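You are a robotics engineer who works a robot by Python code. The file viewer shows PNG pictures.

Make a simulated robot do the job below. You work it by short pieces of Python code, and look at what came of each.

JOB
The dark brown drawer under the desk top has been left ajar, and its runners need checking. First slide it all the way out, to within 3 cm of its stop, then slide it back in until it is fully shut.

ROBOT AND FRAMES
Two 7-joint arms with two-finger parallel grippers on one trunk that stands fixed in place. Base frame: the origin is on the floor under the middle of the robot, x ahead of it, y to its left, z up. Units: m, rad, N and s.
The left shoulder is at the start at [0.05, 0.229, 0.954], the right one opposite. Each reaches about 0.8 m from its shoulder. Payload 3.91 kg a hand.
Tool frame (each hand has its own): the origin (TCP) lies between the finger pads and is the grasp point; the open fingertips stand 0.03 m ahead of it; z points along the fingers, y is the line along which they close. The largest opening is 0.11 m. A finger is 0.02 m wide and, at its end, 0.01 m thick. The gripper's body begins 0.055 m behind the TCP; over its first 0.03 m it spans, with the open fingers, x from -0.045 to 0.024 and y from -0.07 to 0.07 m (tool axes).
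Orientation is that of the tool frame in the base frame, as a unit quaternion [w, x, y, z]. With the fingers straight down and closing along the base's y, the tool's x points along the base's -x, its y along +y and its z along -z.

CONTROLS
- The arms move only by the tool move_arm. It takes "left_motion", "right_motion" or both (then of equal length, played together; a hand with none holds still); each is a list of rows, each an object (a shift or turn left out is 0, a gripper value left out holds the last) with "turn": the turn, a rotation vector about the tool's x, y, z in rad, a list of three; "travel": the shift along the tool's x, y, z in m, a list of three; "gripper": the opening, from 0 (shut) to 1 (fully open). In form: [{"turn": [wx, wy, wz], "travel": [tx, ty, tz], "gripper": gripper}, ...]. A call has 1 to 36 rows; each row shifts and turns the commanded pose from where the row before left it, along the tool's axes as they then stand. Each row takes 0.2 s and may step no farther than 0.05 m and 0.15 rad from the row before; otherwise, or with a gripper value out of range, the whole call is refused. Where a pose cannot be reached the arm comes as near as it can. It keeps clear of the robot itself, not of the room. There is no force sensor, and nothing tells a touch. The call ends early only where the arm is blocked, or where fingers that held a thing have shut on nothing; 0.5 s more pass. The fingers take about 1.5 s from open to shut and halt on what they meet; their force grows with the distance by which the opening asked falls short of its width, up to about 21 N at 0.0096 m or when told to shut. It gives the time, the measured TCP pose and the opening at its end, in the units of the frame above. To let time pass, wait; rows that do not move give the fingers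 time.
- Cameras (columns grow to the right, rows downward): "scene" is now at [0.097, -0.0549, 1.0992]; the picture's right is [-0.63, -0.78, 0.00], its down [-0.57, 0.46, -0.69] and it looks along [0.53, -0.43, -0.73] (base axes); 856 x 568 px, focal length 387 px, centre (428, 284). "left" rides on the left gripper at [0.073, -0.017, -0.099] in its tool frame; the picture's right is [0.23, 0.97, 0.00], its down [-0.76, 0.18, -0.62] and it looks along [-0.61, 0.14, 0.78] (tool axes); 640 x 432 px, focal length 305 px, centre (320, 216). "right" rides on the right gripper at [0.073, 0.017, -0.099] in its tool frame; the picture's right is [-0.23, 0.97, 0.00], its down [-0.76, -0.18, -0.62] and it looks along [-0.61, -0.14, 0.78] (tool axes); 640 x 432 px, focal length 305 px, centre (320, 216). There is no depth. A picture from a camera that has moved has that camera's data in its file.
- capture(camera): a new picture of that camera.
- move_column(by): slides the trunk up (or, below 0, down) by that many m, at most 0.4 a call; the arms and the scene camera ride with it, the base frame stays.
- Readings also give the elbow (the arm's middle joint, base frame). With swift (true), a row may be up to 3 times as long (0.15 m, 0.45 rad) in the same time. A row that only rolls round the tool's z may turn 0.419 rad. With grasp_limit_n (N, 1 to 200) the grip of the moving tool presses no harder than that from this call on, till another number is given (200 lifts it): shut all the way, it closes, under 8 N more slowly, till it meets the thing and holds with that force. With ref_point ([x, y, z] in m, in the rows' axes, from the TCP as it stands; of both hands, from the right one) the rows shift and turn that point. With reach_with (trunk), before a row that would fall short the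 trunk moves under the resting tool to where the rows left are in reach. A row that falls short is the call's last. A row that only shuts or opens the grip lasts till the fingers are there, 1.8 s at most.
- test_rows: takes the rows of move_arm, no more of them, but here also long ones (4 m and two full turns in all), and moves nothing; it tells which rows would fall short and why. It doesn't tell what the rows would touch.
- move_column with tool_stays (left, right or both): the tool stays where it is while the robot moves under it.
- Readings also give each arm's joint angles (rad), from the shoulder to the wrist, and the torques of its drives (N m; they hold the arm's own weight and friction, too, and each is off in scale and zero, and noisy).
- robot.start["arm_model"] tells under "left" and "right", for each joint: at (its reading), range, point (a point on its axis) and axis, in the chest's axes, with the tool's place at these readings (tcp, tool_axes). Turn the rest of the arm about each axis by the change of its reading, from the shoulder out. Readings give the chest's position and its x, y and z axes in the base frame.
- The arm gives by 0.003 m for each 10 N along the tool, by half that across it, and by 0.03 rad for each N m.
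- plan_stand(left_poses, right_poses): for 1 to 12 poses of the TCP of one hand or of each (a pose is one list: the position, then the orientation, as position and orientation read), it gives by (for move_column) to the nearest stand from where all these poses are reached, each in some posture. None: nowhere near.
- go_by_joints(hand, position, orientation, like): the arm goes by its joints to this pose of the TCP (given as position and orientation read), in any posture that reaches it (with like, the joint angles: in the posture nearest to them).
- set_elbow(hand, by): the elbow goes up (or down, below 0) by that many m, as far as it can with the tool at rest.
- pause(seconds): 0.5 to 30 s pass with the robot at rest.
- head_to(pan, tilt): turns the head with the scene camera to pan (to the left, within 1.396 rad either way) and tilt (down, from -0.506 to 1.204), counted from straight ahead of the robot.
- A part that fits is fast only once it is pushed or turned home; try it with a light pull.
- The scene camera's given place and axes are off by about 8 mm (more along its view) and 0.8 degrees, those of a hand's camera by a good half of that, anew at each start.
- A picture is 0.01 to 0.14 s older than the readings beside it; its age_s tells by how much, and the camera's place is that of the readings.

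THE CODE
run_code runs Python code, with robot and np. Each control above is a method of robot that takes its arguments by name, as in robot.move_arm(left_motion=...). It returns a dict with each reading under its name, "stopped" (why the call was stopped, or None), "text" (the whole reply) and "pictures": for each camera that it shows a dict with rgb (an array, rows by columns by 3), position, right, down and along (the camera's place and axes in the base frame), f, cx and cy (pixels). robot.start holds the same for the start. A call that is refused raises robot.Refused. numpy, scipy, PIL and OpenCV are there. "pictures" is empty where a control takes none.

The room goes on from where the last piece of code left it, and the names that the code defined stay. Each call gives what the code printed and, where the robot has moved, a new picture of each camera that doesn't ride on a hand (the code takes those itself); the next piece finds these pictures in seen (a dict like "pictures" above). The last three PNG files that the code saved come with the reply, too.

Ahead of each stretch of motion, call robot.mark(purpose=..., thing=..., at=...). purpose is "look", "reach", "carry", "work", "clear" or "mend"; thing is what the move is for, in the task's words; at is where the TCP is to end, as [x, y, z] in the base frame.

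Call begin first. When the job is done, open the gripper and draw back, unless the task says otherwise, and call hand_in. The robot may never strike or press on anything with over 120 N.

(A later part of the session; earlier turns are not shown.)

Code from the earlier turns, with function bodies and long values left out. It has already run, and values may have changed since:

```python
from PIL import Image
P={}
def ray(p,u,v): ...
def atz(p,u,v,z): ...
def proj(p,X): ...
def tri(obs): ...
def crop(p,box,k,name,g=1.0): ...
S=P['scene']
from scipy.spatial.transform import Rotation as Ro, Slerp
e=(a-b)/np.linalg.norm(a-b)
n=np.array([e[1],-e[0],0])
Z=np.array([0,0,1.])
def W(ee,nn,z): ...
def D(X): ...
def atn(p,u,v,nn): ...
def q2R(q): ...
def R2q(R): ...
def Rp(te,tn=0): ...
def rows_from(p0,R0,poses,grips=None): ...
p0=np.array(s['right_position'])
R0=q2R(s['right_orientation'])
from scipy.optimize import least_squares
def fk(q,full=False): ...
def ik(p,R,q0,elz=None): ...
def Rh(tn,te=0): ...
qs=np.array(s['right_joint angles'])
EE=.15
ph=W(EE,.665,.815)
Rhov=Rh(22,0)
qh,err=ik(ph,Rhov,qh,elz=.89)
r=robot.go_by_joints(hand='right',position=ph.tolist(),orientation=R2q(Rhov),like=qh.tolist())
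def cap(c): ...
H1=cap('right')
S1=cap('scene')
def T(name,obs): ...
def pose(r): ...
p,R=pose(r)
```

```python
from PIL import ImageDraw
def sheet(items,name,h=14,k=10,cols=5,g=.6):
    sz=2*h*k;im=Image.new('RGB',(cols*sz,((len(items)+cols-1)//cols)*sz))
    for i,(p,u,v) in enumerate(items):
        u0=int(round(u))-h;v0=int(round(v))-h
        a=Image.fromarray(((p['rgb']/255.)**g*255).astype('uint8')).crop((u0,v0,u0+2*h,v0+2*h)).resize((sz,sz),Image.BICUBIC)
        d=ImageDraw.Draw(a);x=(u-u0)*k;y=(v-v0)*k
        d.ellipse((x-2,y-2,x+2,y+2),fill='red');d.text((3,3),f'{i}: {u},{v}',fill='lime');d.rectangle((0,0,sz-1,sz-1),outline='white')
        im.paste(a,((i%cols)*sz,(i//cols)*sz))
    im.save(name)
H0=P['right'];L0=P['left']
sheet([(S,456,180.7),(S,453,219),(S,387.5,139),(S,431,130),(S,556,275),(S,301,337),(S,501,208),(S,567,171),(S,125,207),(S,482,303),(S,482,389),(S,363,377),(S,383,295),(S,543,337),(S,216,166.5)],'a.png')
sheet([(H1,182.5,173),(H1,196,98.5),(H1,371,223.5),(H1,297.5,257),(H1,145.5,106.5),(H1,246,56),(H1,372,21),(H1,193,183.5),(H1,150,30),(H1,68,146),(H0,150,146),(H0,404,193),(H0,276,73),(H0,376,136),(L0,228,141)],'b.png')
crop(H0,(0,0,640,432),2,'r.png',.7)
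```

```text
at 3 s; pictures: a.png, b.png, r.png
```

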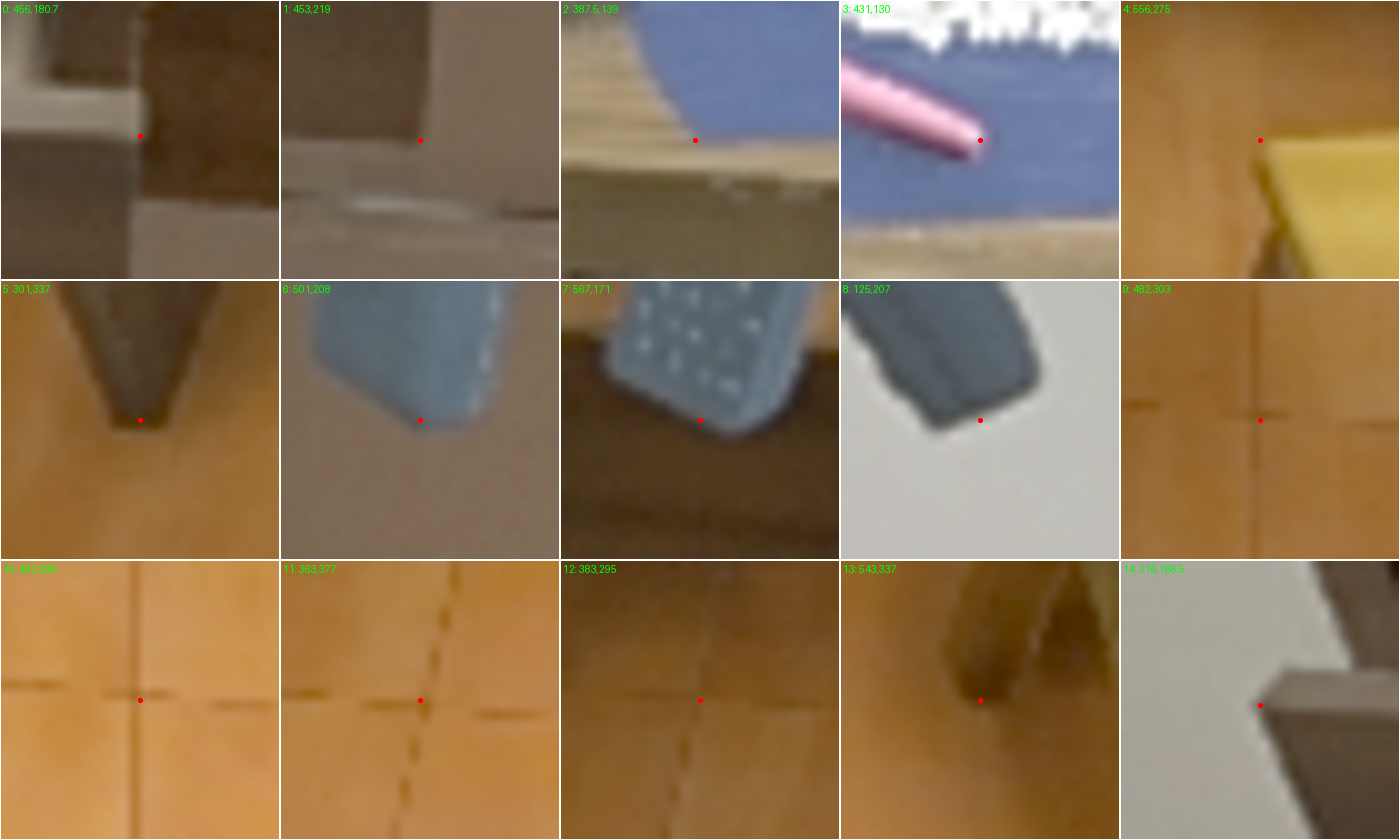

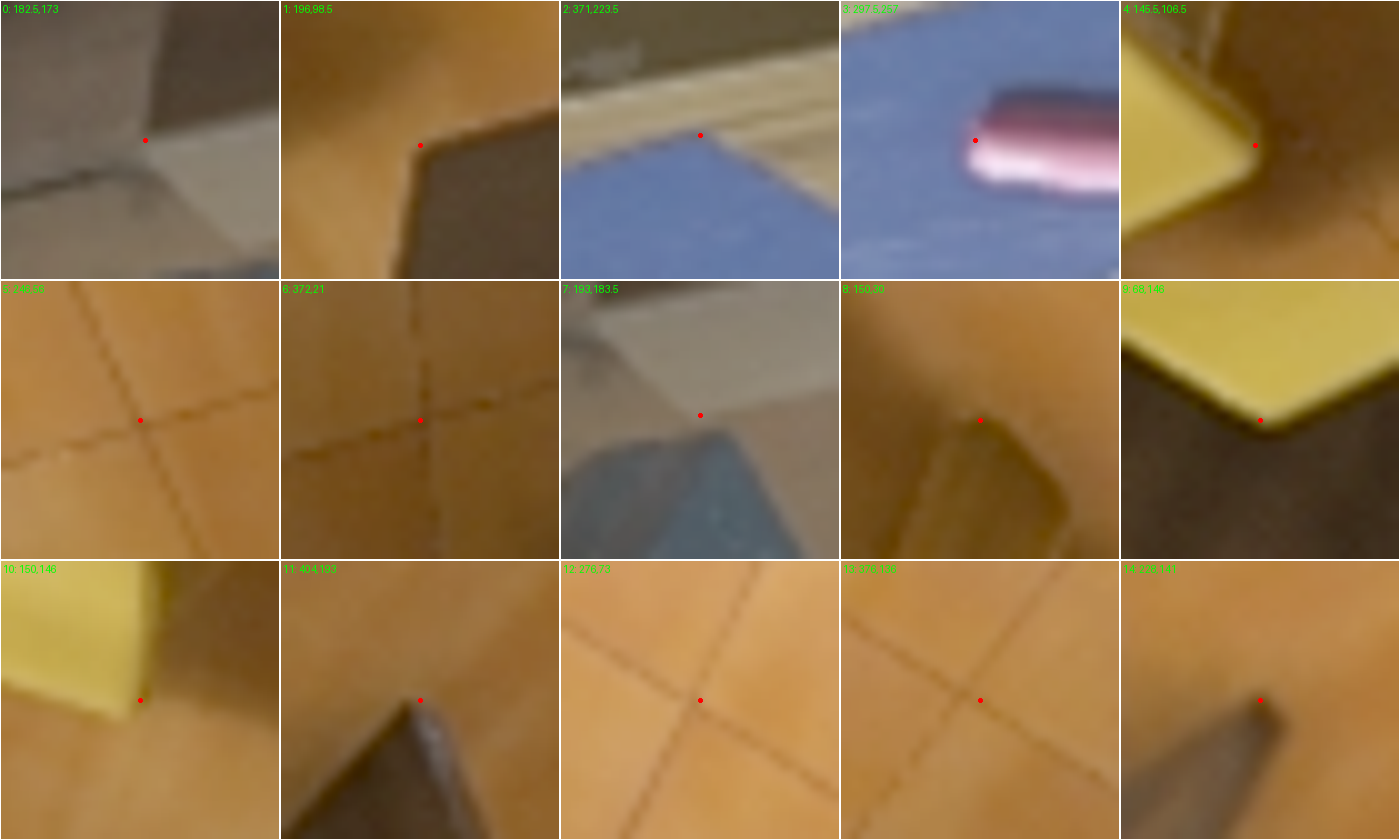

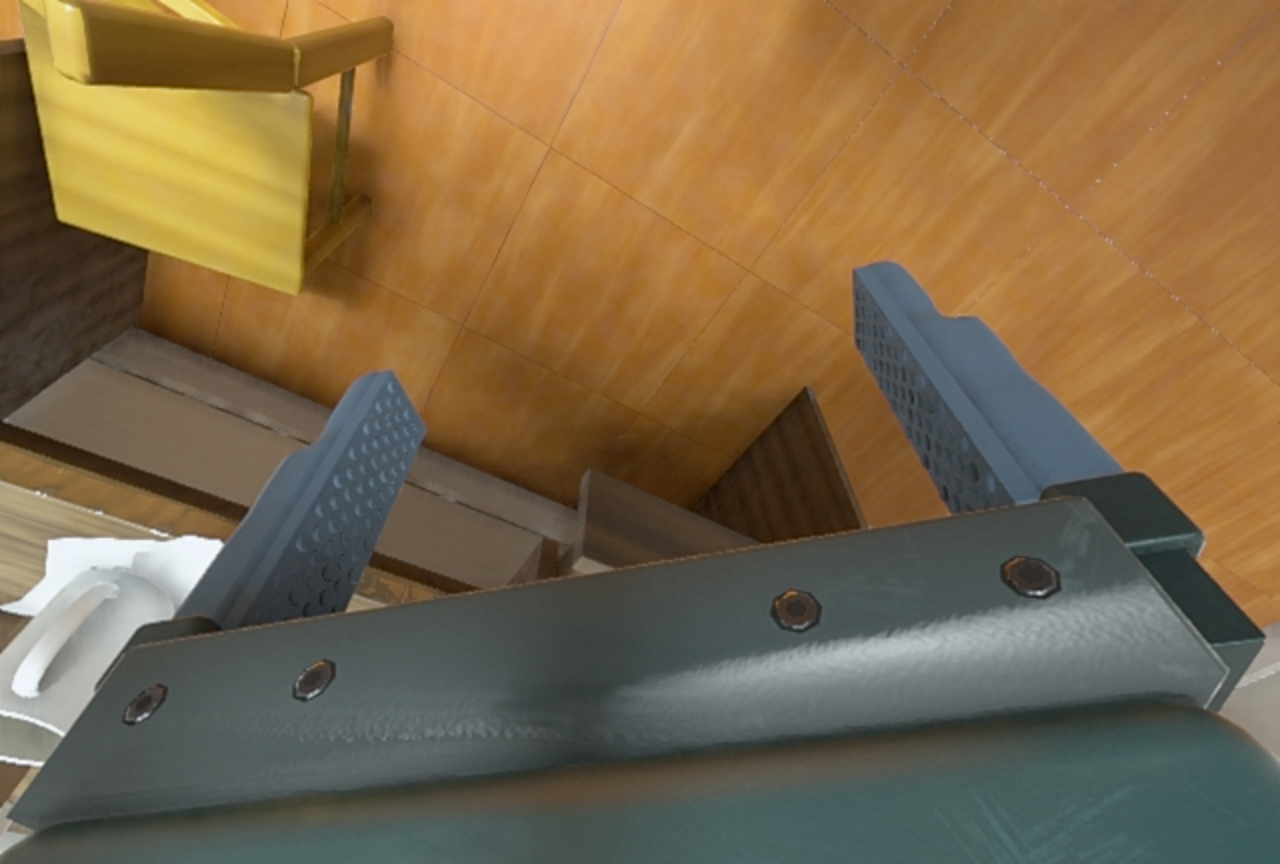

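```python
def corr(p,x):
    B=np.column_stack([p['right'],p['down'],p['along']]);B2=B@Ro.from_rotvec(x[3:6]).as_matrix()
    q=dict(p);q['position']=p['position']+B@x[:3];q['right'],q['down'],q['along']=B2.T;return q
for p_,c in [(S,0),(S1,0),(H0,1),(H1,1),(L0,2)]:p_['c']=c
p1,R1=pose(r)
pts={'A':[(S,481.5,302.5),(H1,246,56.3),(H0,231.5,162.5)],'B':[(S,382.7,295),(H1,372.7,21),(H0,320.5,206.5)],
'C':[(S,481.5,388.5),(H0,275.3,73.2)],'Dd':[(S,363.7,377.5),(H0,374.4,135.4),(L0,207,58)],'leg':[(S,303.5,338),(H0,402.7,193),(L0,228,140)],
'br':[(S,453.3,219.3),(H1,195.7,99),(H0,295,234.5)],'tr':[(S,456.3,180.7),(H1,182.5,173),(H0,290,278.5)],'trb':[(S,456,176),(H1,193,183.8)],
'stool':[(S,555.7,275),(H1,146,107),(H0,149,147.7)],'cloth':[(S,387.8,139.2),(H1,371,223.3)],'brush':[(S,431,130),(H1,297.3,257)]}
floor=['A','B','C','Dd','leg']
known=[(H1,p1+R1@[.009,-.055,.03],195,185.5),(H1,p1+R1@[-.009,-.055,.03],213,214),(H1,p1+R1@[.009,.055,.03],426.5,135),(H1,p1+R1@[-.009,.055,.03],427,172.5),
(S1,p1+R1@[.009,.06,.03],351.5,159),(S1,p1+R1@[.009,-.06,.03],425.3,163.7),
(S,p0+R0@[-.009,.064,.03],490.5,202),(S,p0+R0@[.009,.064,.03],501.5,209),(S,p0+R0@[-.009,-.055,.03],557.5,166.5),(S,p0+R0@[.009,-.055,.03],570,173)]
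def BA():
    names=list(pts)
    def f(x):
        res=[]
        for c,(sp,sr) in enumerate([(.006,.01),(.0035,.006),(.0035,.006)]):
            res+=list(x[6*c:6*c+3]/np.array([sp,sp,sp*1.5]))+list(x[6*c+3:6*c+6]/sr)
        for i,k in enumerate(names):
            X=x[18+3*i:21+3*i]
            for p,u,v in pts[k]:res+=list((proj(corr(p,x[6*p['c']:]),X)-[u,v])/.6)
            if k in floor:res.append(X[2]/.001)
        for p,X,u,v in known:res+=list((proj(corr(p,x[6*p['c']:]),X)-[u,v])/(1 if p['c']==0 else 2))
        return np.array(res)
    x0=np.concatenate([np.zeros(18)]+[tri(pts[k])[0] for k in names])
    o=least_squares(f,x0);C=np.linalg.inv(o.jac.T@o.jac)
    print(o.x[:18].reshape(3,6),o.fun[18:].round(1))
    for i,k in enumerate(names):print(k,D(o.x[18+3*i:21+3*i]),np.sqrt(np.diag(C))[18+3*i:21+3*i])
    return o.x[:18].reshape(3,6)
cal=BA()
def K(p):return corr(p,cal[p['c']])
```

```text
[[-0.0006 -0.0048 -0.0083 -0.0082  0.0107  0.0017]
 [ 0.0038 -0.0022  0.0004  0.0076 -0.0003  0.0036]
 [-0.0033  0.0009 -0.002  -0.0013 -0.0098 -0.006 ]] [ 0.6 -0.   0.3 -0.5 -0.2  0.4  0.   0.3 -0.2  0.4 -0.7 -0.9  0.4  0.
  0.  -0.2  0.1 -0.1 -0.  -0.2  0.3  0.2 -0.  -0.6  0.1 -0.  -0.   0.1
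 -0.2  0.   0.1  0.1  0.  -0.2 -0.6  0.  -0.3 -0.3 -0.1 -0.3  0.  -0.
  0.1 -0.1 -0.2 -0.   0.1 -0.   0.1  0.1  0.5 -0.1  0.5  0.3  0.1 -0.
  0.2  0.   0.1  0.   0.8  0.1  0.4  0.8 -0.2 -0.1 -0.3 -0.2  0.6 -0.1
 -0.7  0.2 -0.8 -0.4 -1.3 -0.2 -0.1  0.8  0.6  0.1  0.1 -0.4 -0.3]
A [-0.0839  1.0551  0.    ] [0.0021 0.0021 0.001 ]
B [0.291  1.0533 0.    ] [0.0026 0.0021 0.001 ]
C [-0.085   0.7025 -0.    ] [0.002  0.0022 0.001 ]
Dd [ 0.2895  0.7008 -0.    ] [0.0025 0.0021 0.001 ]
leg [0.5277 0.8289 0.    ] [0.0031 0.0023 0.001 ]
br [0.0395 0.7246 0.6327] [0.0008 0.001  0.0014]
tr [0.0389 0.7255 0.719 ] [0.0006 0.001  0.001 ]
trb [0.0399 0.7387 0.7204] [0.0008 0.0021 0.0016]
stool [-0.2792  0.9582  0.267 ] [0.0015 0.0032 0.0044]
cloth [0.1763 0.8038 0.7512] [0.0059 0.0055 0.0042]
brush [0.0966 0.8443 0.7539] [0.0025 0.0038 0.0021]
at 3 s; pictures: none, as the robot has not moved
```

```python
zt=.719
a=atz(K(S),216,166.5,zt);b=atz(K(S),456.3,180.7,zt);print(D(a),D(b))
a2=atz(K(H1),640,69,zt);b2=atz(K(H1),182.5,173,zt);print(D(a2),D(b2))
print('back edge',D(atz(K(H1),640,85.5,zt)),D(atz(K(H1),193,183.8,zt)))
for z in [.75,.755,.76]:
  print('desk',z,[D(atz(K(H1),u/2,v/2,z))[:2] for u,v in [(0,570),(520,475),(1280,336)]],[D(atz(K(S),u,v,z))[:2] for u,v in [(193.3,132),(440,144.7),(823,164)]])
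print('desk lower',D(atn(K(S),440,156.5,.79)),D(atn(K(H1),257,216,.79)))
print('leg',D(atz(K(S),298.5,338,0)),D(atz(K(S),339,240,0)))
print('desk back',D(atz(K(S),706,60,.753)))
print('rail',D(atn(K(S),456.5,187,.829)),D(atn(K(H1),237,192,.829)))
print('pegs',[D(atz(K(H1),u/2,v/2,.65)) for u,v in [(680,345),(815,290),(970,285),(1150,220)]])
print('side', D(atz(K(H1),453/2,353/2,.71)),D(atz(K(S),446,175,.71)))
```

```text
[0.4944 0.7238 0.719 ] [0.0386 0.7254 0.719 ]
[0.3573 0.7233 0.719 ] [0.039  0.7254 0.719 ]
back edge [0.3663 0.7382 0.719 ] [0.0387 0.7402 0.719 ]
desk 0.75 [array([-0.2144,  0.7961]), array([0.0756, 0.7952]), array([0.3831, 0.7941])] [array([0.5618, 0.7925]), array([0.0749, 0.7963]), array([-0.6144,  0.8033])]
desk 0.755 [array([-0.1992,  0.7869]), array([0.0794, 0.786 ]), array([0.3749, 0.785 ])] [array([0.5544, 0.7829]), array([0.0743, 0.7867]), array([-0.6054,  0.7935])]
desk 0.76 [array([-0.1841,  0.7777]), array([0.0832, 0.7769]), array([0.3667, 0.7759])] [array([0.547 , 0.7733]), array([0.0737, 0.777 ]), array([-0.5964,  0.7838])]
desk lower [0.0738 0.79   0.7293] [0.0744 0.79   0.7298]
leg [0.5448 0.8274 0.    ] [0.5376 1.3461 0.    ]
desk back [-0.6124  1.3461  0.753 ]
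rail [0.0385 0.829  0.6385] [0.0323 0.829  0.6668]
pegs [array([0.1524, 0.8536, 0.65  ]), array([0.2318, 0.8299, 0.65  ]), array([0.3183, 0.8533, 0.65  ]), array([0.4006, 0.8306, 0.65  ])]
side [0.0627 0.7503 0.71  ] [0.0592 0.7572 0.71  ]
at 3 s; pictures: none, as the robot has not moved
```

```python
from scipy.interpolate import PchipInterpolator
def curve(way,N,ease=True):
    way=np.array(way,float);d=np.r_[0,np.cumsum(np.linalg.norm(np.diff(way*[1,1,1,.002,.002],axis=0),axis=1))]
    f=PchipInterpolator(d/d[-1],way);t=np.arange(1,N+1)/N
    if ease:t=.4*t+.6*(3*t*t-2*t**3)
    return [(W(*w[:3]),Rh(w[3],w[4])) for w in f(np.clip(t,0,1))]
log=[]
def show(r):
    p,R=pose(r);log.append(r);zz=D(R[:,2])
    print(r['time_s'],r['stopped'],D(p),'tilt',round(np.degrees(np.arctan2(zz[1],-zz[2])),2),r['right_gripper_width'],r['right_joint angles'],r['right_joint torques'])
p,R=pose(r)
path=curve([[*D(p),22,0],[EE,.735,.785,17,0],[EE,.756,.755,15,0],[EE,.760,.716,15,0]],10)
print(robot.test_rows(right_motion=rows_from(p,R,path+[(W(EE,.42,.716),Rh(15))]))['text'])
```

```text
every row is in reach
at 3 s; pictures: scene
```

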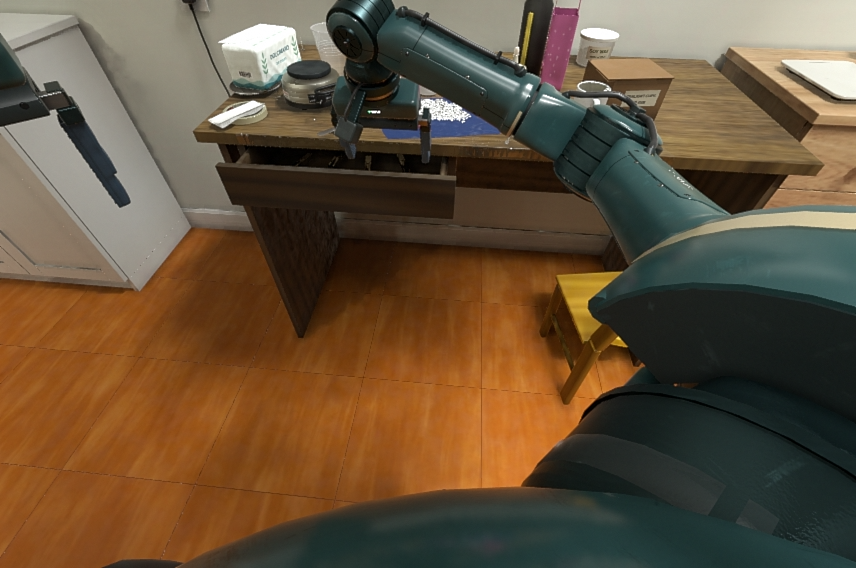

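```python
robot.mark(purpose='reach',thing='dark brown drawer',at=path[-1][0].tolist())
r=robot.move_arm(right_motion=rows_from(p,R,path,[0]+[None]*9));show(r);cmd=path[-1]
def cap(c):
    p=robot.capture(camera=c)['pictures'][c];p['c']={'scene':0,'right':1,'left':2}[c];return p
H2=cap('right');crop(H2,(0,0,640,432),2,'r.png',.7)
print(proj(K(H2),W(.039,.7255,.719))*2,proj(K(H2),W(.15,.7395,.719))*2)
```

```text
5.1 None [0.1513 0.7584 0.7161] tilt 14.95 0.0 [1.274, 0.604, -0.993, 0.724, 0.918, -1.461, 0.822] [15.95, 0.99, 3.13, 2.33, -0.35, 0.16, -0.09]
[-23.4038 445.829 ] [586.6942 376.2209]
at 5 s; pictures: scene, r.png
```

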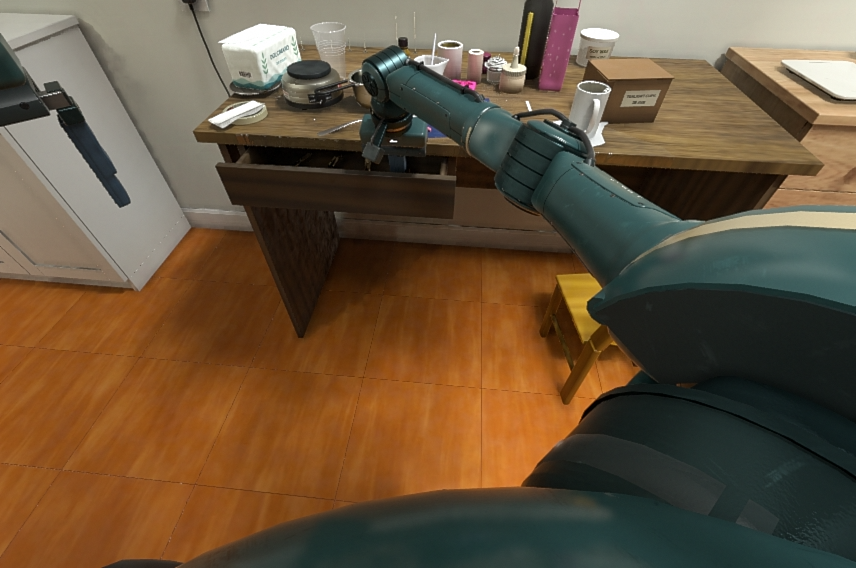

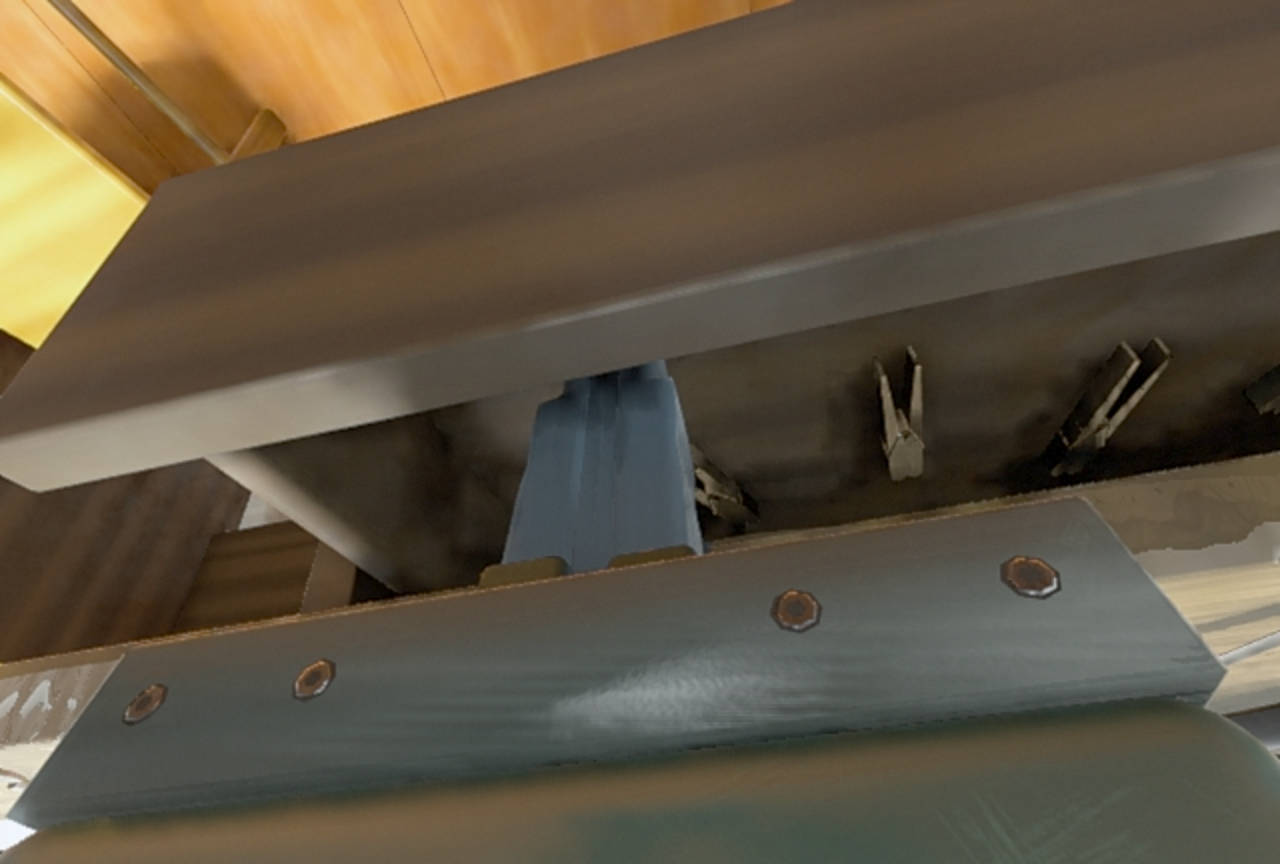

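```python
def ate(p,u,v,ee):
    d=ray(p,u,v);return p['position']+d*(ee-p['position']@e)/(d@e)
for u,v in [(543,540),(508,583)]:print(D(ate(K(H0),u/2,v/2,.039)))
crop(H0,(200,220,340,310),8,'a.png',.55)
pts['br'].append((H2,80.5,91));pts['trb'].append((H2,19.5,246))
cal=BA()
```

```text
[0.039  0.7997 0.6478]
[0.039  0.8694 0.6445]
[[-0.0006 -0.0044 -0.0078 -0.0071  0.0107  0.0011]
 [ 0.0038 -0.0024  0.001   0.0064 -0.001   0.0037]
 [-0.0035  0.0011 -0.002  -0.0018 -0.0104 -0.0064]] [ 0.7  0.1  0.6 -0.6 -0.4  0.3  0.1  0.5 -0.2  0.7 -0.7 -1.   0.2  0.1
 -0.1 -0.2  0.  -0.2 -0.  -0.3  0.3  0.2 -0.1 -0.6  0.1 -0.  -0.1  0.
 -0.2 -0.1  0.1  0.1  0.  -0.1 -0.9 -1.1  0.   0.1  0.2  0.4 -0.2 -0.3
  0.2 -0.   0.2 -0.  -0.2 -0.7 -0.2 -0.5  0.5  0.1 -0.2  0.1  0.5 -0.1
  0.5  0.3  0.1 -0.   0.4  0.   0.2  0.1  1.   0.1  0.5  0.7 -0.2 -0.2
 -0.3  0.1  0.4  0.2 -0.8  0.2 -0.7 -0.4 -1.2 -0.1 -0.1  0.8  0.6  0.2
  0.2 -0.3 -0.2]
A [-0.0842  1.0564  0.0001] [0.0019 0.002  0.001 ]
B [0.2907 1.0548 0.0001] [0.0023 0.0019 0.001 ]
C [-0.0849  0.7039 -0.    ] [0.0019 0.0021 0.001 ]
Dd [ 0.2895  0.7021 -0.    ] [0.0022 0.002  0.001 ]
leg [0.5278 0.8304 0.    ] [0.0028 0.0022 0.001 ]
br [0.0395 0.7241 0.634 ] [0.0006 0.0008 0.001 ]
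tr [0.0389 0.7257 0.719 ] [0.0006 0.001  0.001 ]
trb [0.0407 0.7375 0.7219] [0.0005 0.0011 0.0008]
stool [-0.2787  0.958   0.2688] [0.0014 0.0031 0.0043]
cloth [0.176  0.8023 0.7521] [0.0057 0.0053 0.0041]
brush [0.0966 0.8437 0.7543] [0.0025 0.0037 0.0021]
at 5 s; pictures: a.png
```

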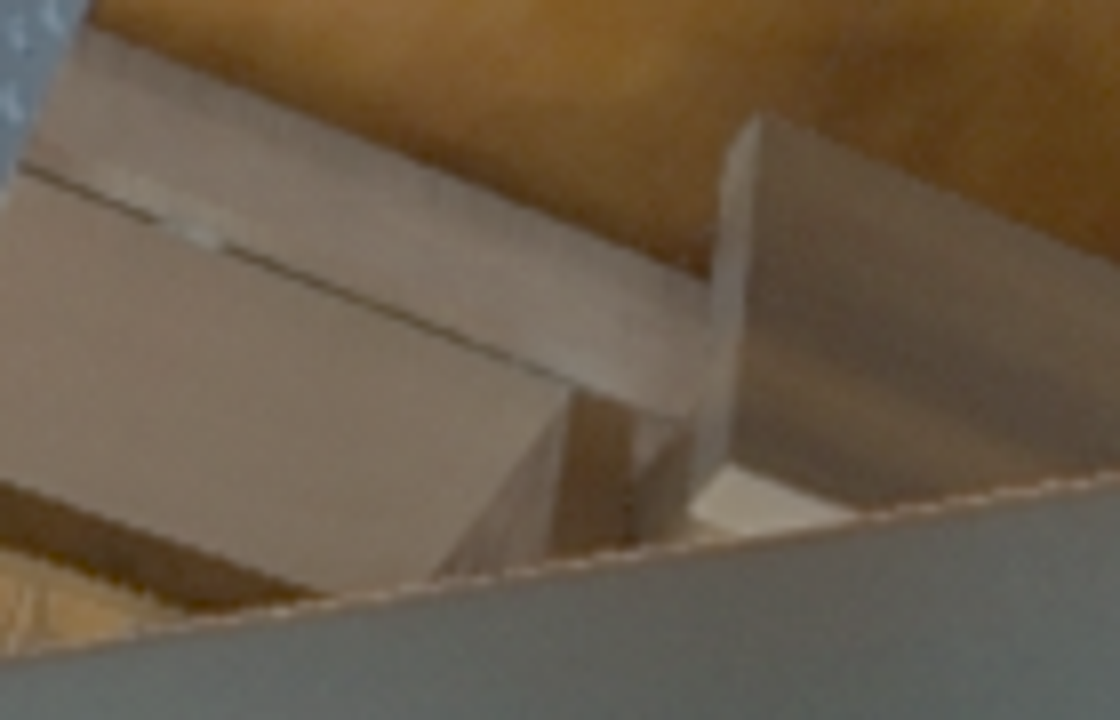

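```python
def force(r):
    q=np.array(r['right_joint angles']);p,R,pt,ax=fk(q,True)
    J=np.array([np.cross(ax[i],p-pt[i]) for i in range(7)])
    tau=np.array(r['right_joint torques']);print('  lever n',(J@n).round(3),'lever z',(J@Z).round(3),'F_n from wrist',round(float((J[4:6]@n)@tau[4:6]/np.sum((J[4:6]@n)**2)),1))
force(r)
def slide(nn,N,z=.716,tilt=15):
    global cmd,r
    p,R=pose(r);d0=D(p)
    path=[(W(*(d0+(np.array([EE,nn,z])-d0)*(i+1)/N)),Rh(tilt)) for i in range(N)]
    r=robot.move_arm(right_motion=rows_from(p,R,path));cmd=path[-1];show(r);force(r);print('  asked',nn)
robot.mark(purpose='work',thing='dark brown drawer',at=W(EE,.665,.716).tolist())
slide(.665,8)
H3=cap('right');crop(H3,(0,0,640,432),2,'r.png',.6)
```

```text
lever n [ 0.167  0.314  0.029 -0.126 -0.134  0.124 -0.   ] lever z [ 0.592  0.06   0.175  0.153 -0.035  0.034 -0.   ] F_n from wrist 2.0
7.1 None [0.1487 0.6664 0.7178] tilt 15.07 0.0 [1.112, 0.796, -0.993, 1.333, 0.96, -1.614, 1.182] [11.31, 2.05, 3.74, 1.6, 0.29, -0.6, -0.07]
  lever n [ 0.168  0.321  0.099 -0.215 -0.17   0.069 -0.   ] lever z [ 0.525  0.062  0.287  0.122 -0.045  0.02  -0.   ] F_n from wrist -2.7
  asked 0.665
at 7 s; pictures: scene, r.png
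```

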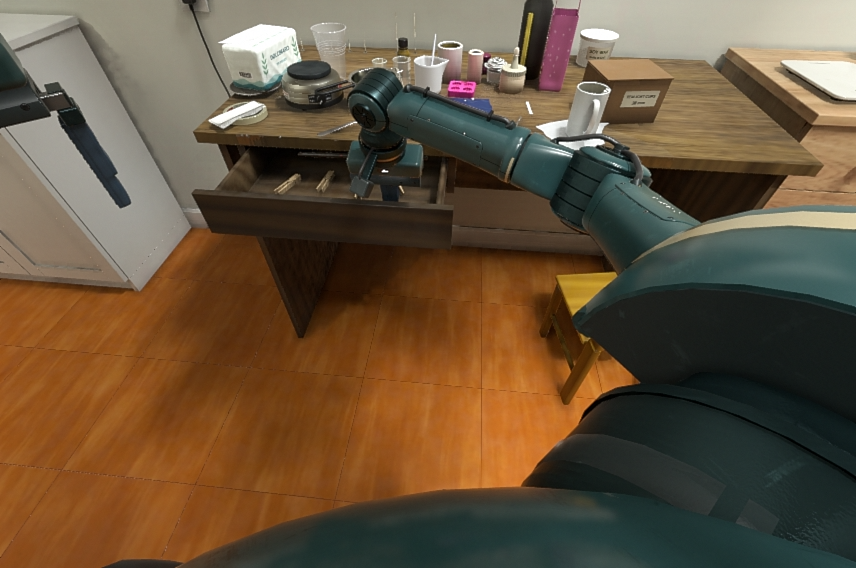

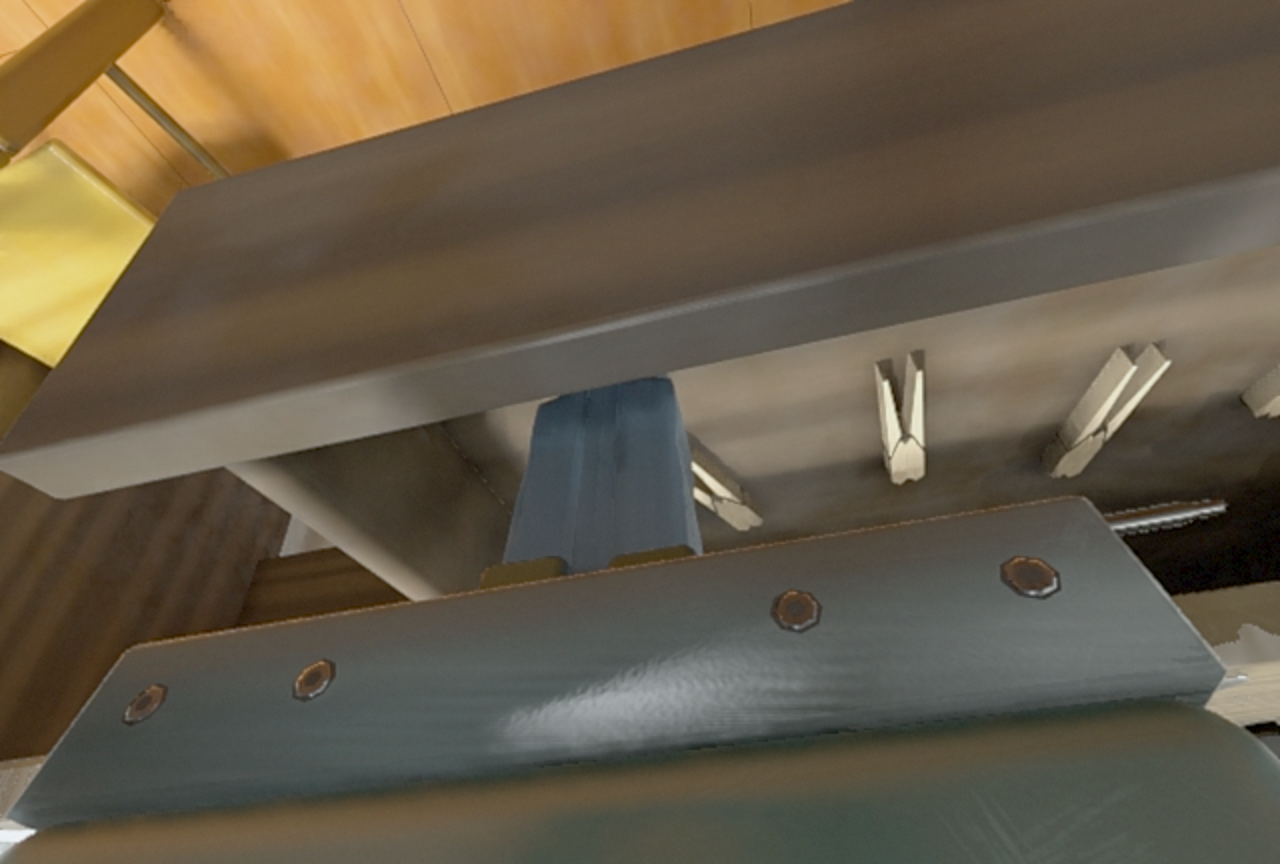

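```python
S3=cap('scene');crop(S3,(180,130,470,260),5,'a.png',.5)
print(D(atz(K(S3),192,193,.719)),D(atz(K(S3),285,149,.64)),D(atz(K(H3),610,293,.64)))
```

```text
[0.4948 0.6361 0.719 ] [0.4613 0.9461 0.64  ] [0.5026 1.0809 0.64  ]
at 7 s; pictures: a.png
```

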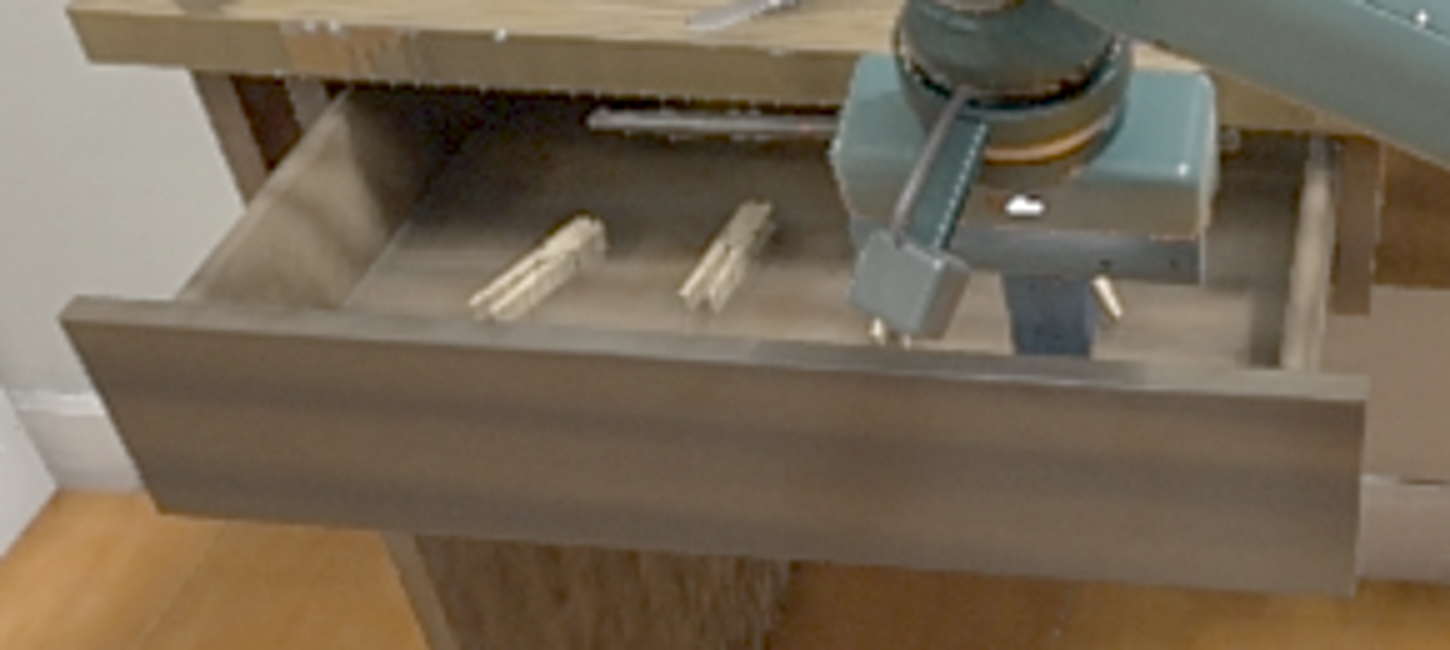

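```python
def avg(c,k=6):
    ps=[cap(c) for _ in range(k)];p=dict(ps[0]);p['rgb']=np.mean([q['rgb'] for q in ps],0);return p
H3=avg('right');crop(H3,(500,200,640,330),8,'r.png',.35)
print(D(atz(K(H3),612,253,.645)),D(atz(K(S3),298,154,.645)))
```

```text
[0.4258 0.9229 0.645 ] [0.418  0.9175 0.645 ]
at 7 s; pictures: r.png
```

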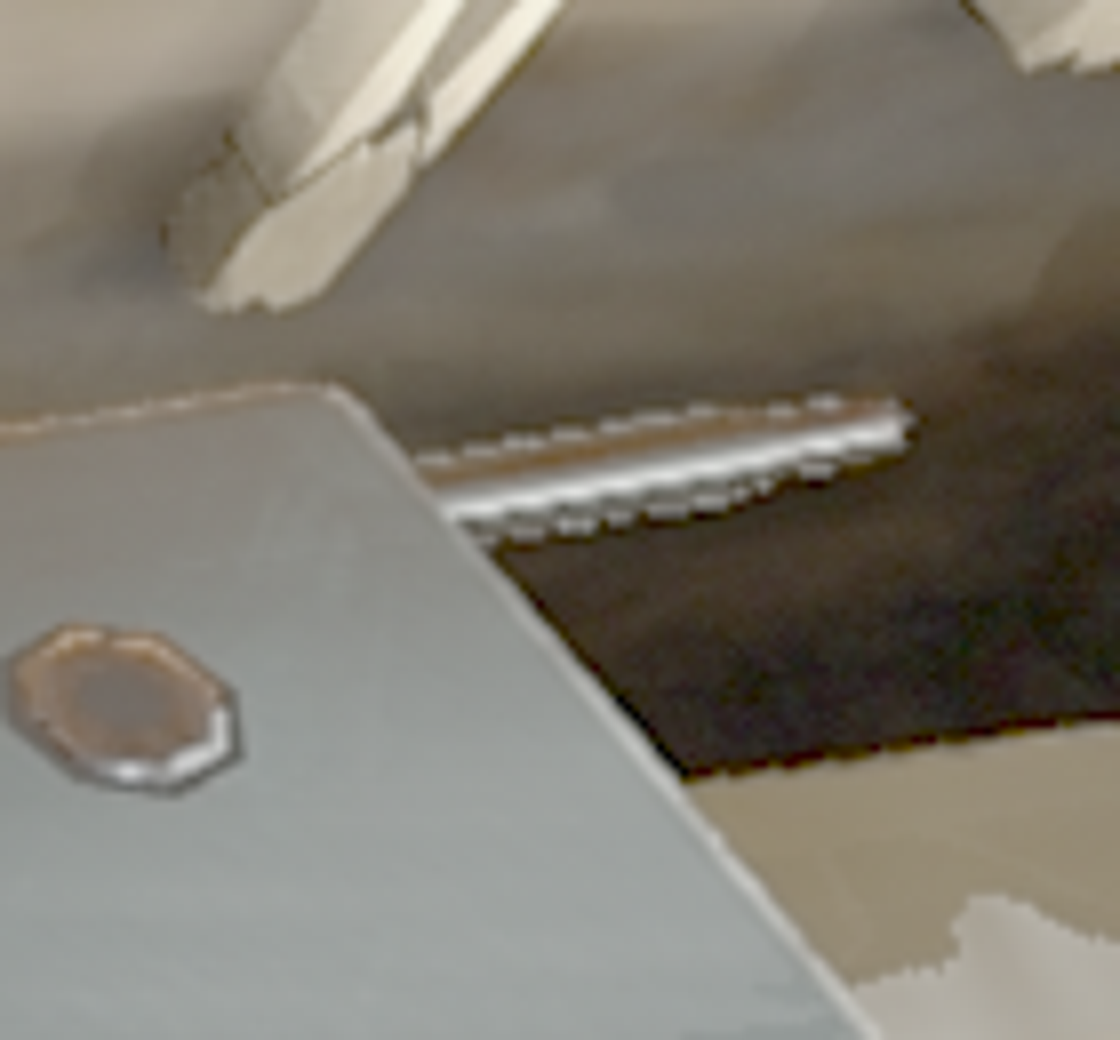

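```python
def Fn(r):
    q=np.array(r['right_joint angles']);p,R,pt,ax=fk(q,True)
    J=np.array([np.cross(ax[i],p-pt[i]) for i in range(7)])@n
    return float(J[4:6]@np.array(r['right_joint torques'])[4:6]/np.sum(J[4:6]**2))
robot.mark(purpose='work',thing='dark brown drawer',at=W(EE,.50,.716).tolist())
nn=.665
for i in range(9):
    st=.03 if i==0 else .014
    nn-=st;slide(nn,3 if i==0 else 2)
    if r['stopped'] or Fn(r)<-10 or D(pose(r)[0])[1]-nn>.0035:break
H4=cap('right');crop(H4,(0,0,640,432),2,'r.png',.6)
```

```text
8.1 None [0.1484 0.6346 0.7155] tilt 15.24 0.0 [1.077, 0.819, -0.99, 1.471, 0.958, -1.663, 1.281] [11.06, -0.93, 3.59, 2.27, 0.46, 0.38, 0.02]
  lever n [ 0.168  0.322  0.11  -0.228 -0.175  0.052 -0.   ] lever z [ 0.504  0.056  0.297  0.117 -0.048  0.014 -0.   ] F_n from wrist -1.8
  asked 0.635
8.8 None [0.1498 0.6228 0.7169] tilt 14.77 0.0 [1.065, 0.82, -0.986, 1.515, 0.963, -1.684, 1.318] [10.93, -0.18, 3.91, 3.08, 0.48, 0.16, 0.04]
  lever n [ 0.168  0.324  0.113 -0.232 -0.177  0.046 -0.   ] lever z [ 0.495  0.052  0.298  0.116 -0.047  0.011 -0.   ] F_n from wrist -2.3
  asked 0.621
9.7 None [0.1494 0.6071 0.7165] tilt 14.77 0.0 [1.047, 0.827, -0.983, 1.58, 0.965, -1.705, 1.367] [9.9, -0.12, 3.63, 2.6, 0.62, 0.38, 0.01]
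  lever n [ 0.168  0.325  0.118 -0.237 -0.178  0.037 -0.   ] lever z [ 0.484  0.048  0.3    0.115 -0.047  0.009 -0.   ] F_n from wrist -2.9
  asked 0.607
10.5 None [0.1521 0.5929 0.7159] tilt 15.33 0.0 [1.031, 0.836, -0.981, 1.641, 0.958, -1.716, 1.415] [9.78, -0.66, 3.45, 2.84, 0.62, 0.45, 0.08]
  lever n [ 0.168  0.325  0.122 -0.242 -0.179  0.029 -0.   ] lever z [ 0.475  0.044  0.303  0.114 -0.049  0.008 -0.   ] F_n from wrist -3.0
  asked 0.593
11.3 None [0.152  0.5762 0.7159] tilt 14.95 0.0 [1.033, 0.846, -1.004, 1.695, 0.979, -1.723, 1.459] [9.35, 2.3, 2.9, 1.88, 0.39, -0.37, -0.04]
  lever n [ 0.168  0.325  0.123 -0.249 -0.181  0.019 -0.   ] lever z [ 0.463  0.038  0.305  0.109 -0.048  0.006 -0.   ] F_n from wrist -2.4
  asked 0.579
12.0 None [0.15   0.566  0.7165] tilt 15.04 0.0 [1.025, 0.848, -1.005, 1.733, 0.976, -1.744, 1.501] [8.66, 3.06, 3.04, 1.69, 0.26, -0.85, -0.02]
  lever n [ 0.168  0.323  0.125 -0.25  -0.18   0.014 -0.   ] lever z [ 0.455  0.035  0.303  0.108 -0.048  0.003 -0.   ] F_n from wrist -1.8
  asked 0.565
12.8 None [0.1496 0.5512 0.7157] tilt 14.98 0.0 [1.012, 0.848, -1.005, 1.785, 0.974, -1.765, 1.546] [8.54, 1.79, 3.22, 2.03, 0.37, -0.65, -0.03]
  lever n [ 0.168  0.323  0.127 -0.251 -0.18   0.006 -0.   ] lever z [ 0.444  0.031  0.301  0.107 -0.048  0.001 -0.   ] F_n from wrist -2.2
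  asked 0.5509999999999999
13.4 None [0.1502 0.545  0.7162] tilt 15.67 0.0 [1.005, 0.85, -1.004, 1.813, 0.962, -1.773, 1.569] [5.38, -4.27, 0.12, 6.75, 4.32, -1.09, -0.07]
  lever n [ 0.168  0.322  0.129 -0.252 -0.179  0.002 -0.   ] lever z [ 0.44   0.029  0.3    0.107 -0.05   0.    -0.   ] F_n from wrist -24.2
  asked 0.5369999999999999
at 13 s; pictures: scene, r.png
```

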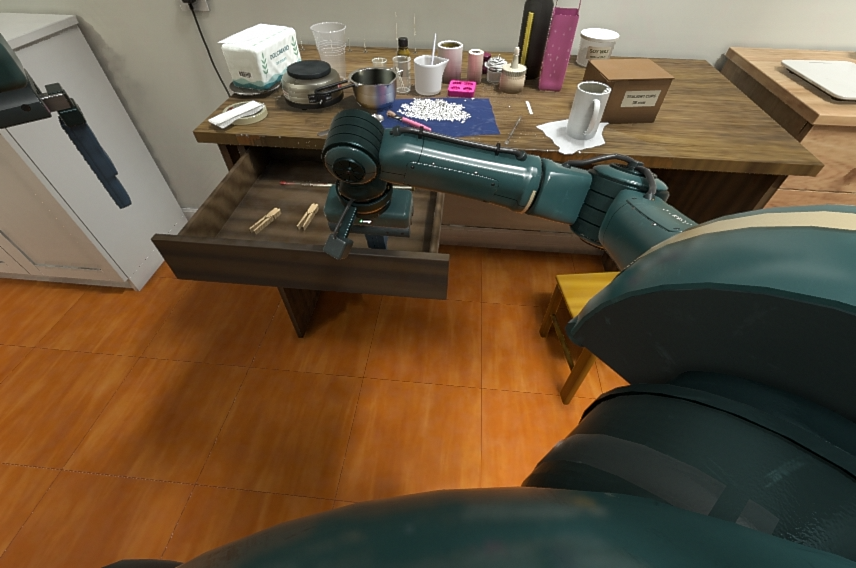

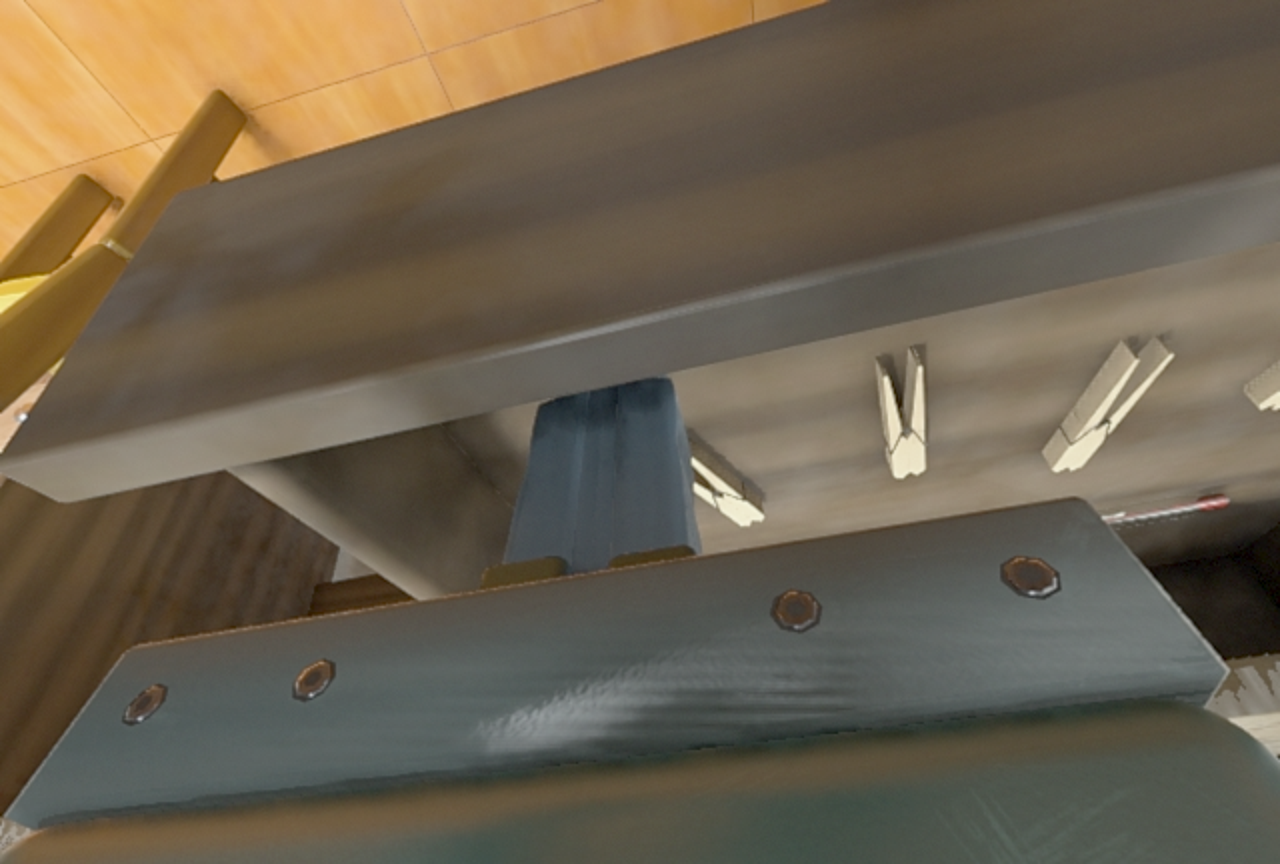

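```python
S4=avg('scene');crop(S4,(140,130,470,310),4,'a.png',.5)
print('front',D(atz(K(S4),151,238,.72)),D(atz(K(S4),448.5,261,.72)))
print('back wall foot',D(atz(K(S4),262,169,.64)),D(atz(K(H4),625,277,.64)))
rr=robot.capture(camera='scene');print(rr['text'])
```

```text
front [0.4939 0.5142 0.72  ] [0.0392 0.5125 0.72  ]
back wall foot [0.4802 0.8508 0.64  ] [0.4937 0.9149 0.64  ]
taken
at 13 s; pictures: a.png
```

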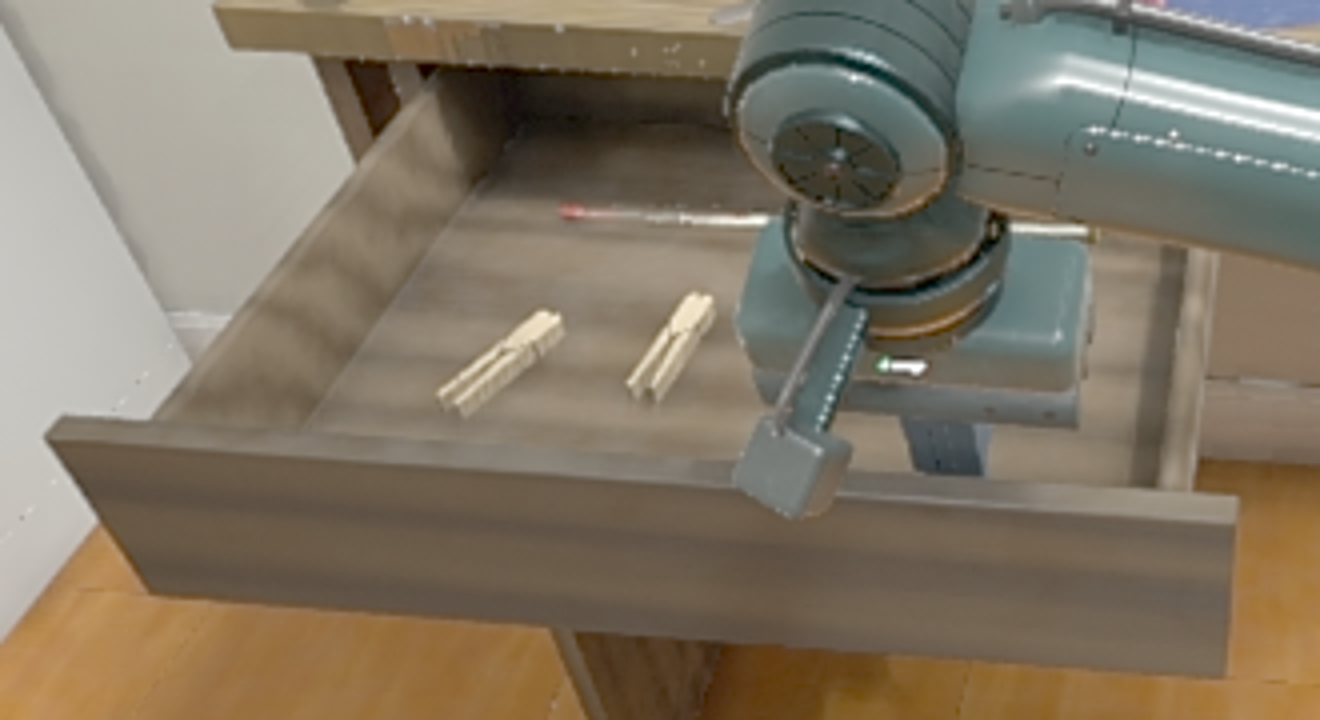

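```python
print(D(atz(K(S4),270,160,.643)),D(atz(K(S4),280,183,.645)))
p,R=pose(r)
for t0 in [45,40,35]:
    path=curve([[*D(p),15.6,0],[EE,.556,.735,16,0],[EE,.545,.766,20,0],[EE,.50,.768,28,0],[EE,.468,.735,t0-4,0],[EE,.470,.685,t0,0]],11)
    print(t0,robot.test_rows(right_motion=rows_from(p,R,path+[(W(EE,.62,.678),Rh(50)),(W(EE,.79,.674),Rh(55))]))['text'])
for pp,RR in path:print(D(pp),D(pp+RR@[.01,0,.03]),D(pp+RR@[-.01,0,.03]))
```

```text
[0.4742 0.8859 0.643 ] [0.4154 0.7929 0.645 ]
45 every row is in reach
40 every row is in reach
35 every row is in reach
[0.1501 0.5523 0.7248] [0.1501 0.5508 0.6932] [0.1501 0.57   0.6986]
[0.15   0.5558 0.7381] [0.15   0.5546 0.7065] [0.15   0.5738 0.7121]
[0.15   0.5504 0.7592] [0.15   0.5504 0.7276] [0.15   0.5693 0.7339]
[0.15   0.5386 0.7667] [0.15   0.5403 0.7352] [0.15   0.5589 0.7425]
[0.15   0.5147 0.7678] [0.15   0.5188 0.7365] [0.15   0.5368 0.7452]
[0.15   0.4926 0.7661] [0.15   0.4982 0.735 ] [0.15   0.5157 0.7446]
[0.15   0.473  0.7485] [0.15   0.4794 0.7175] [0.15   0.4967 0.7275]
[0.15   0.468  0.7292] [0.15   0.4751 0.6984] [0.15   0.4922 0.7088]
[0.15   0.4683 0.7117] [0.15   0.4762 0.681 ] [0.15   0.493  0.6919]
[0.15   0.469  0.6961] [0.15   0.4776 0.6657] [0.15   0.4941 0.6769]
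[0.15  0.47  0.685] [0.15   0.479  0.6547] [0.15   0.4954 0.6662]
at 13 s; pictures: scene
```

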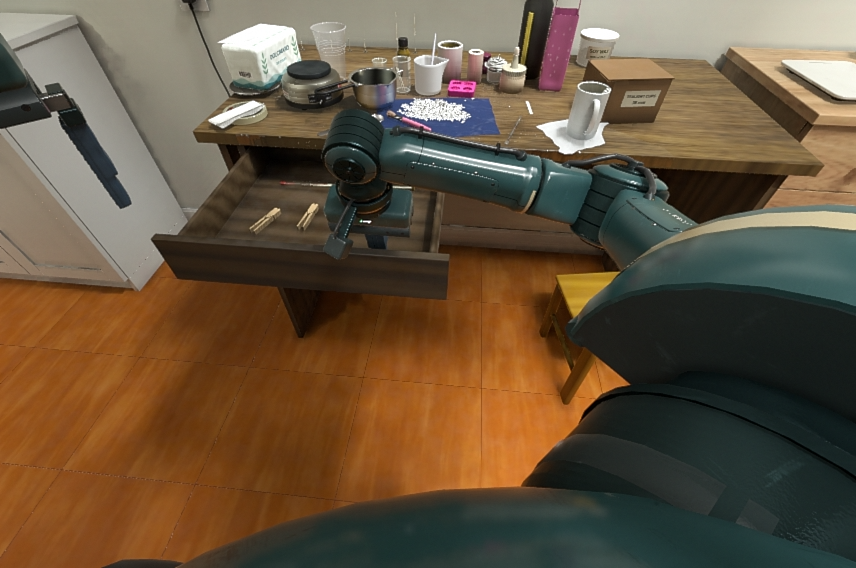

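```python
path=curve([[*D(p),15.6,0],[EE,.556,.735,16,0],[EE,.545,.768,20,0],[EE,.50,.770,28,0],[EE,.467,.735,38,0],[EE,.470,.688,42,0]],11)
robot.mark(purpose='reach',thing='dark brown drawer',at=path[-1][0].tolist())
r=robot.move_arm(right_motion=rows_from(p,R,path));show(r);force(r)
H5=cap('right');S5=cap('scene');crop(H5,(0,0,640,432),2,'r.png',.6)
```

```text
16.0 None [0.1467 0.4601 0.6851] tilt 41.43 0.0 [1.213, 0.747, -1.63, 2.135, 0.59, -1.883, 2.133] [11.14, 0.13, 4.81, 2.18, -0.7, -0.48, -0.01]
  lever n [ 0.189  0.322  0.067 -0.286 -0.114 -0.077 -0.   ] lever z [ 0.378 -0.002  0.261  0.072 -0.101 -0.068 -0.   ] F_n from wrist 6.2
at 16 s; pictures: scene, r.png
```

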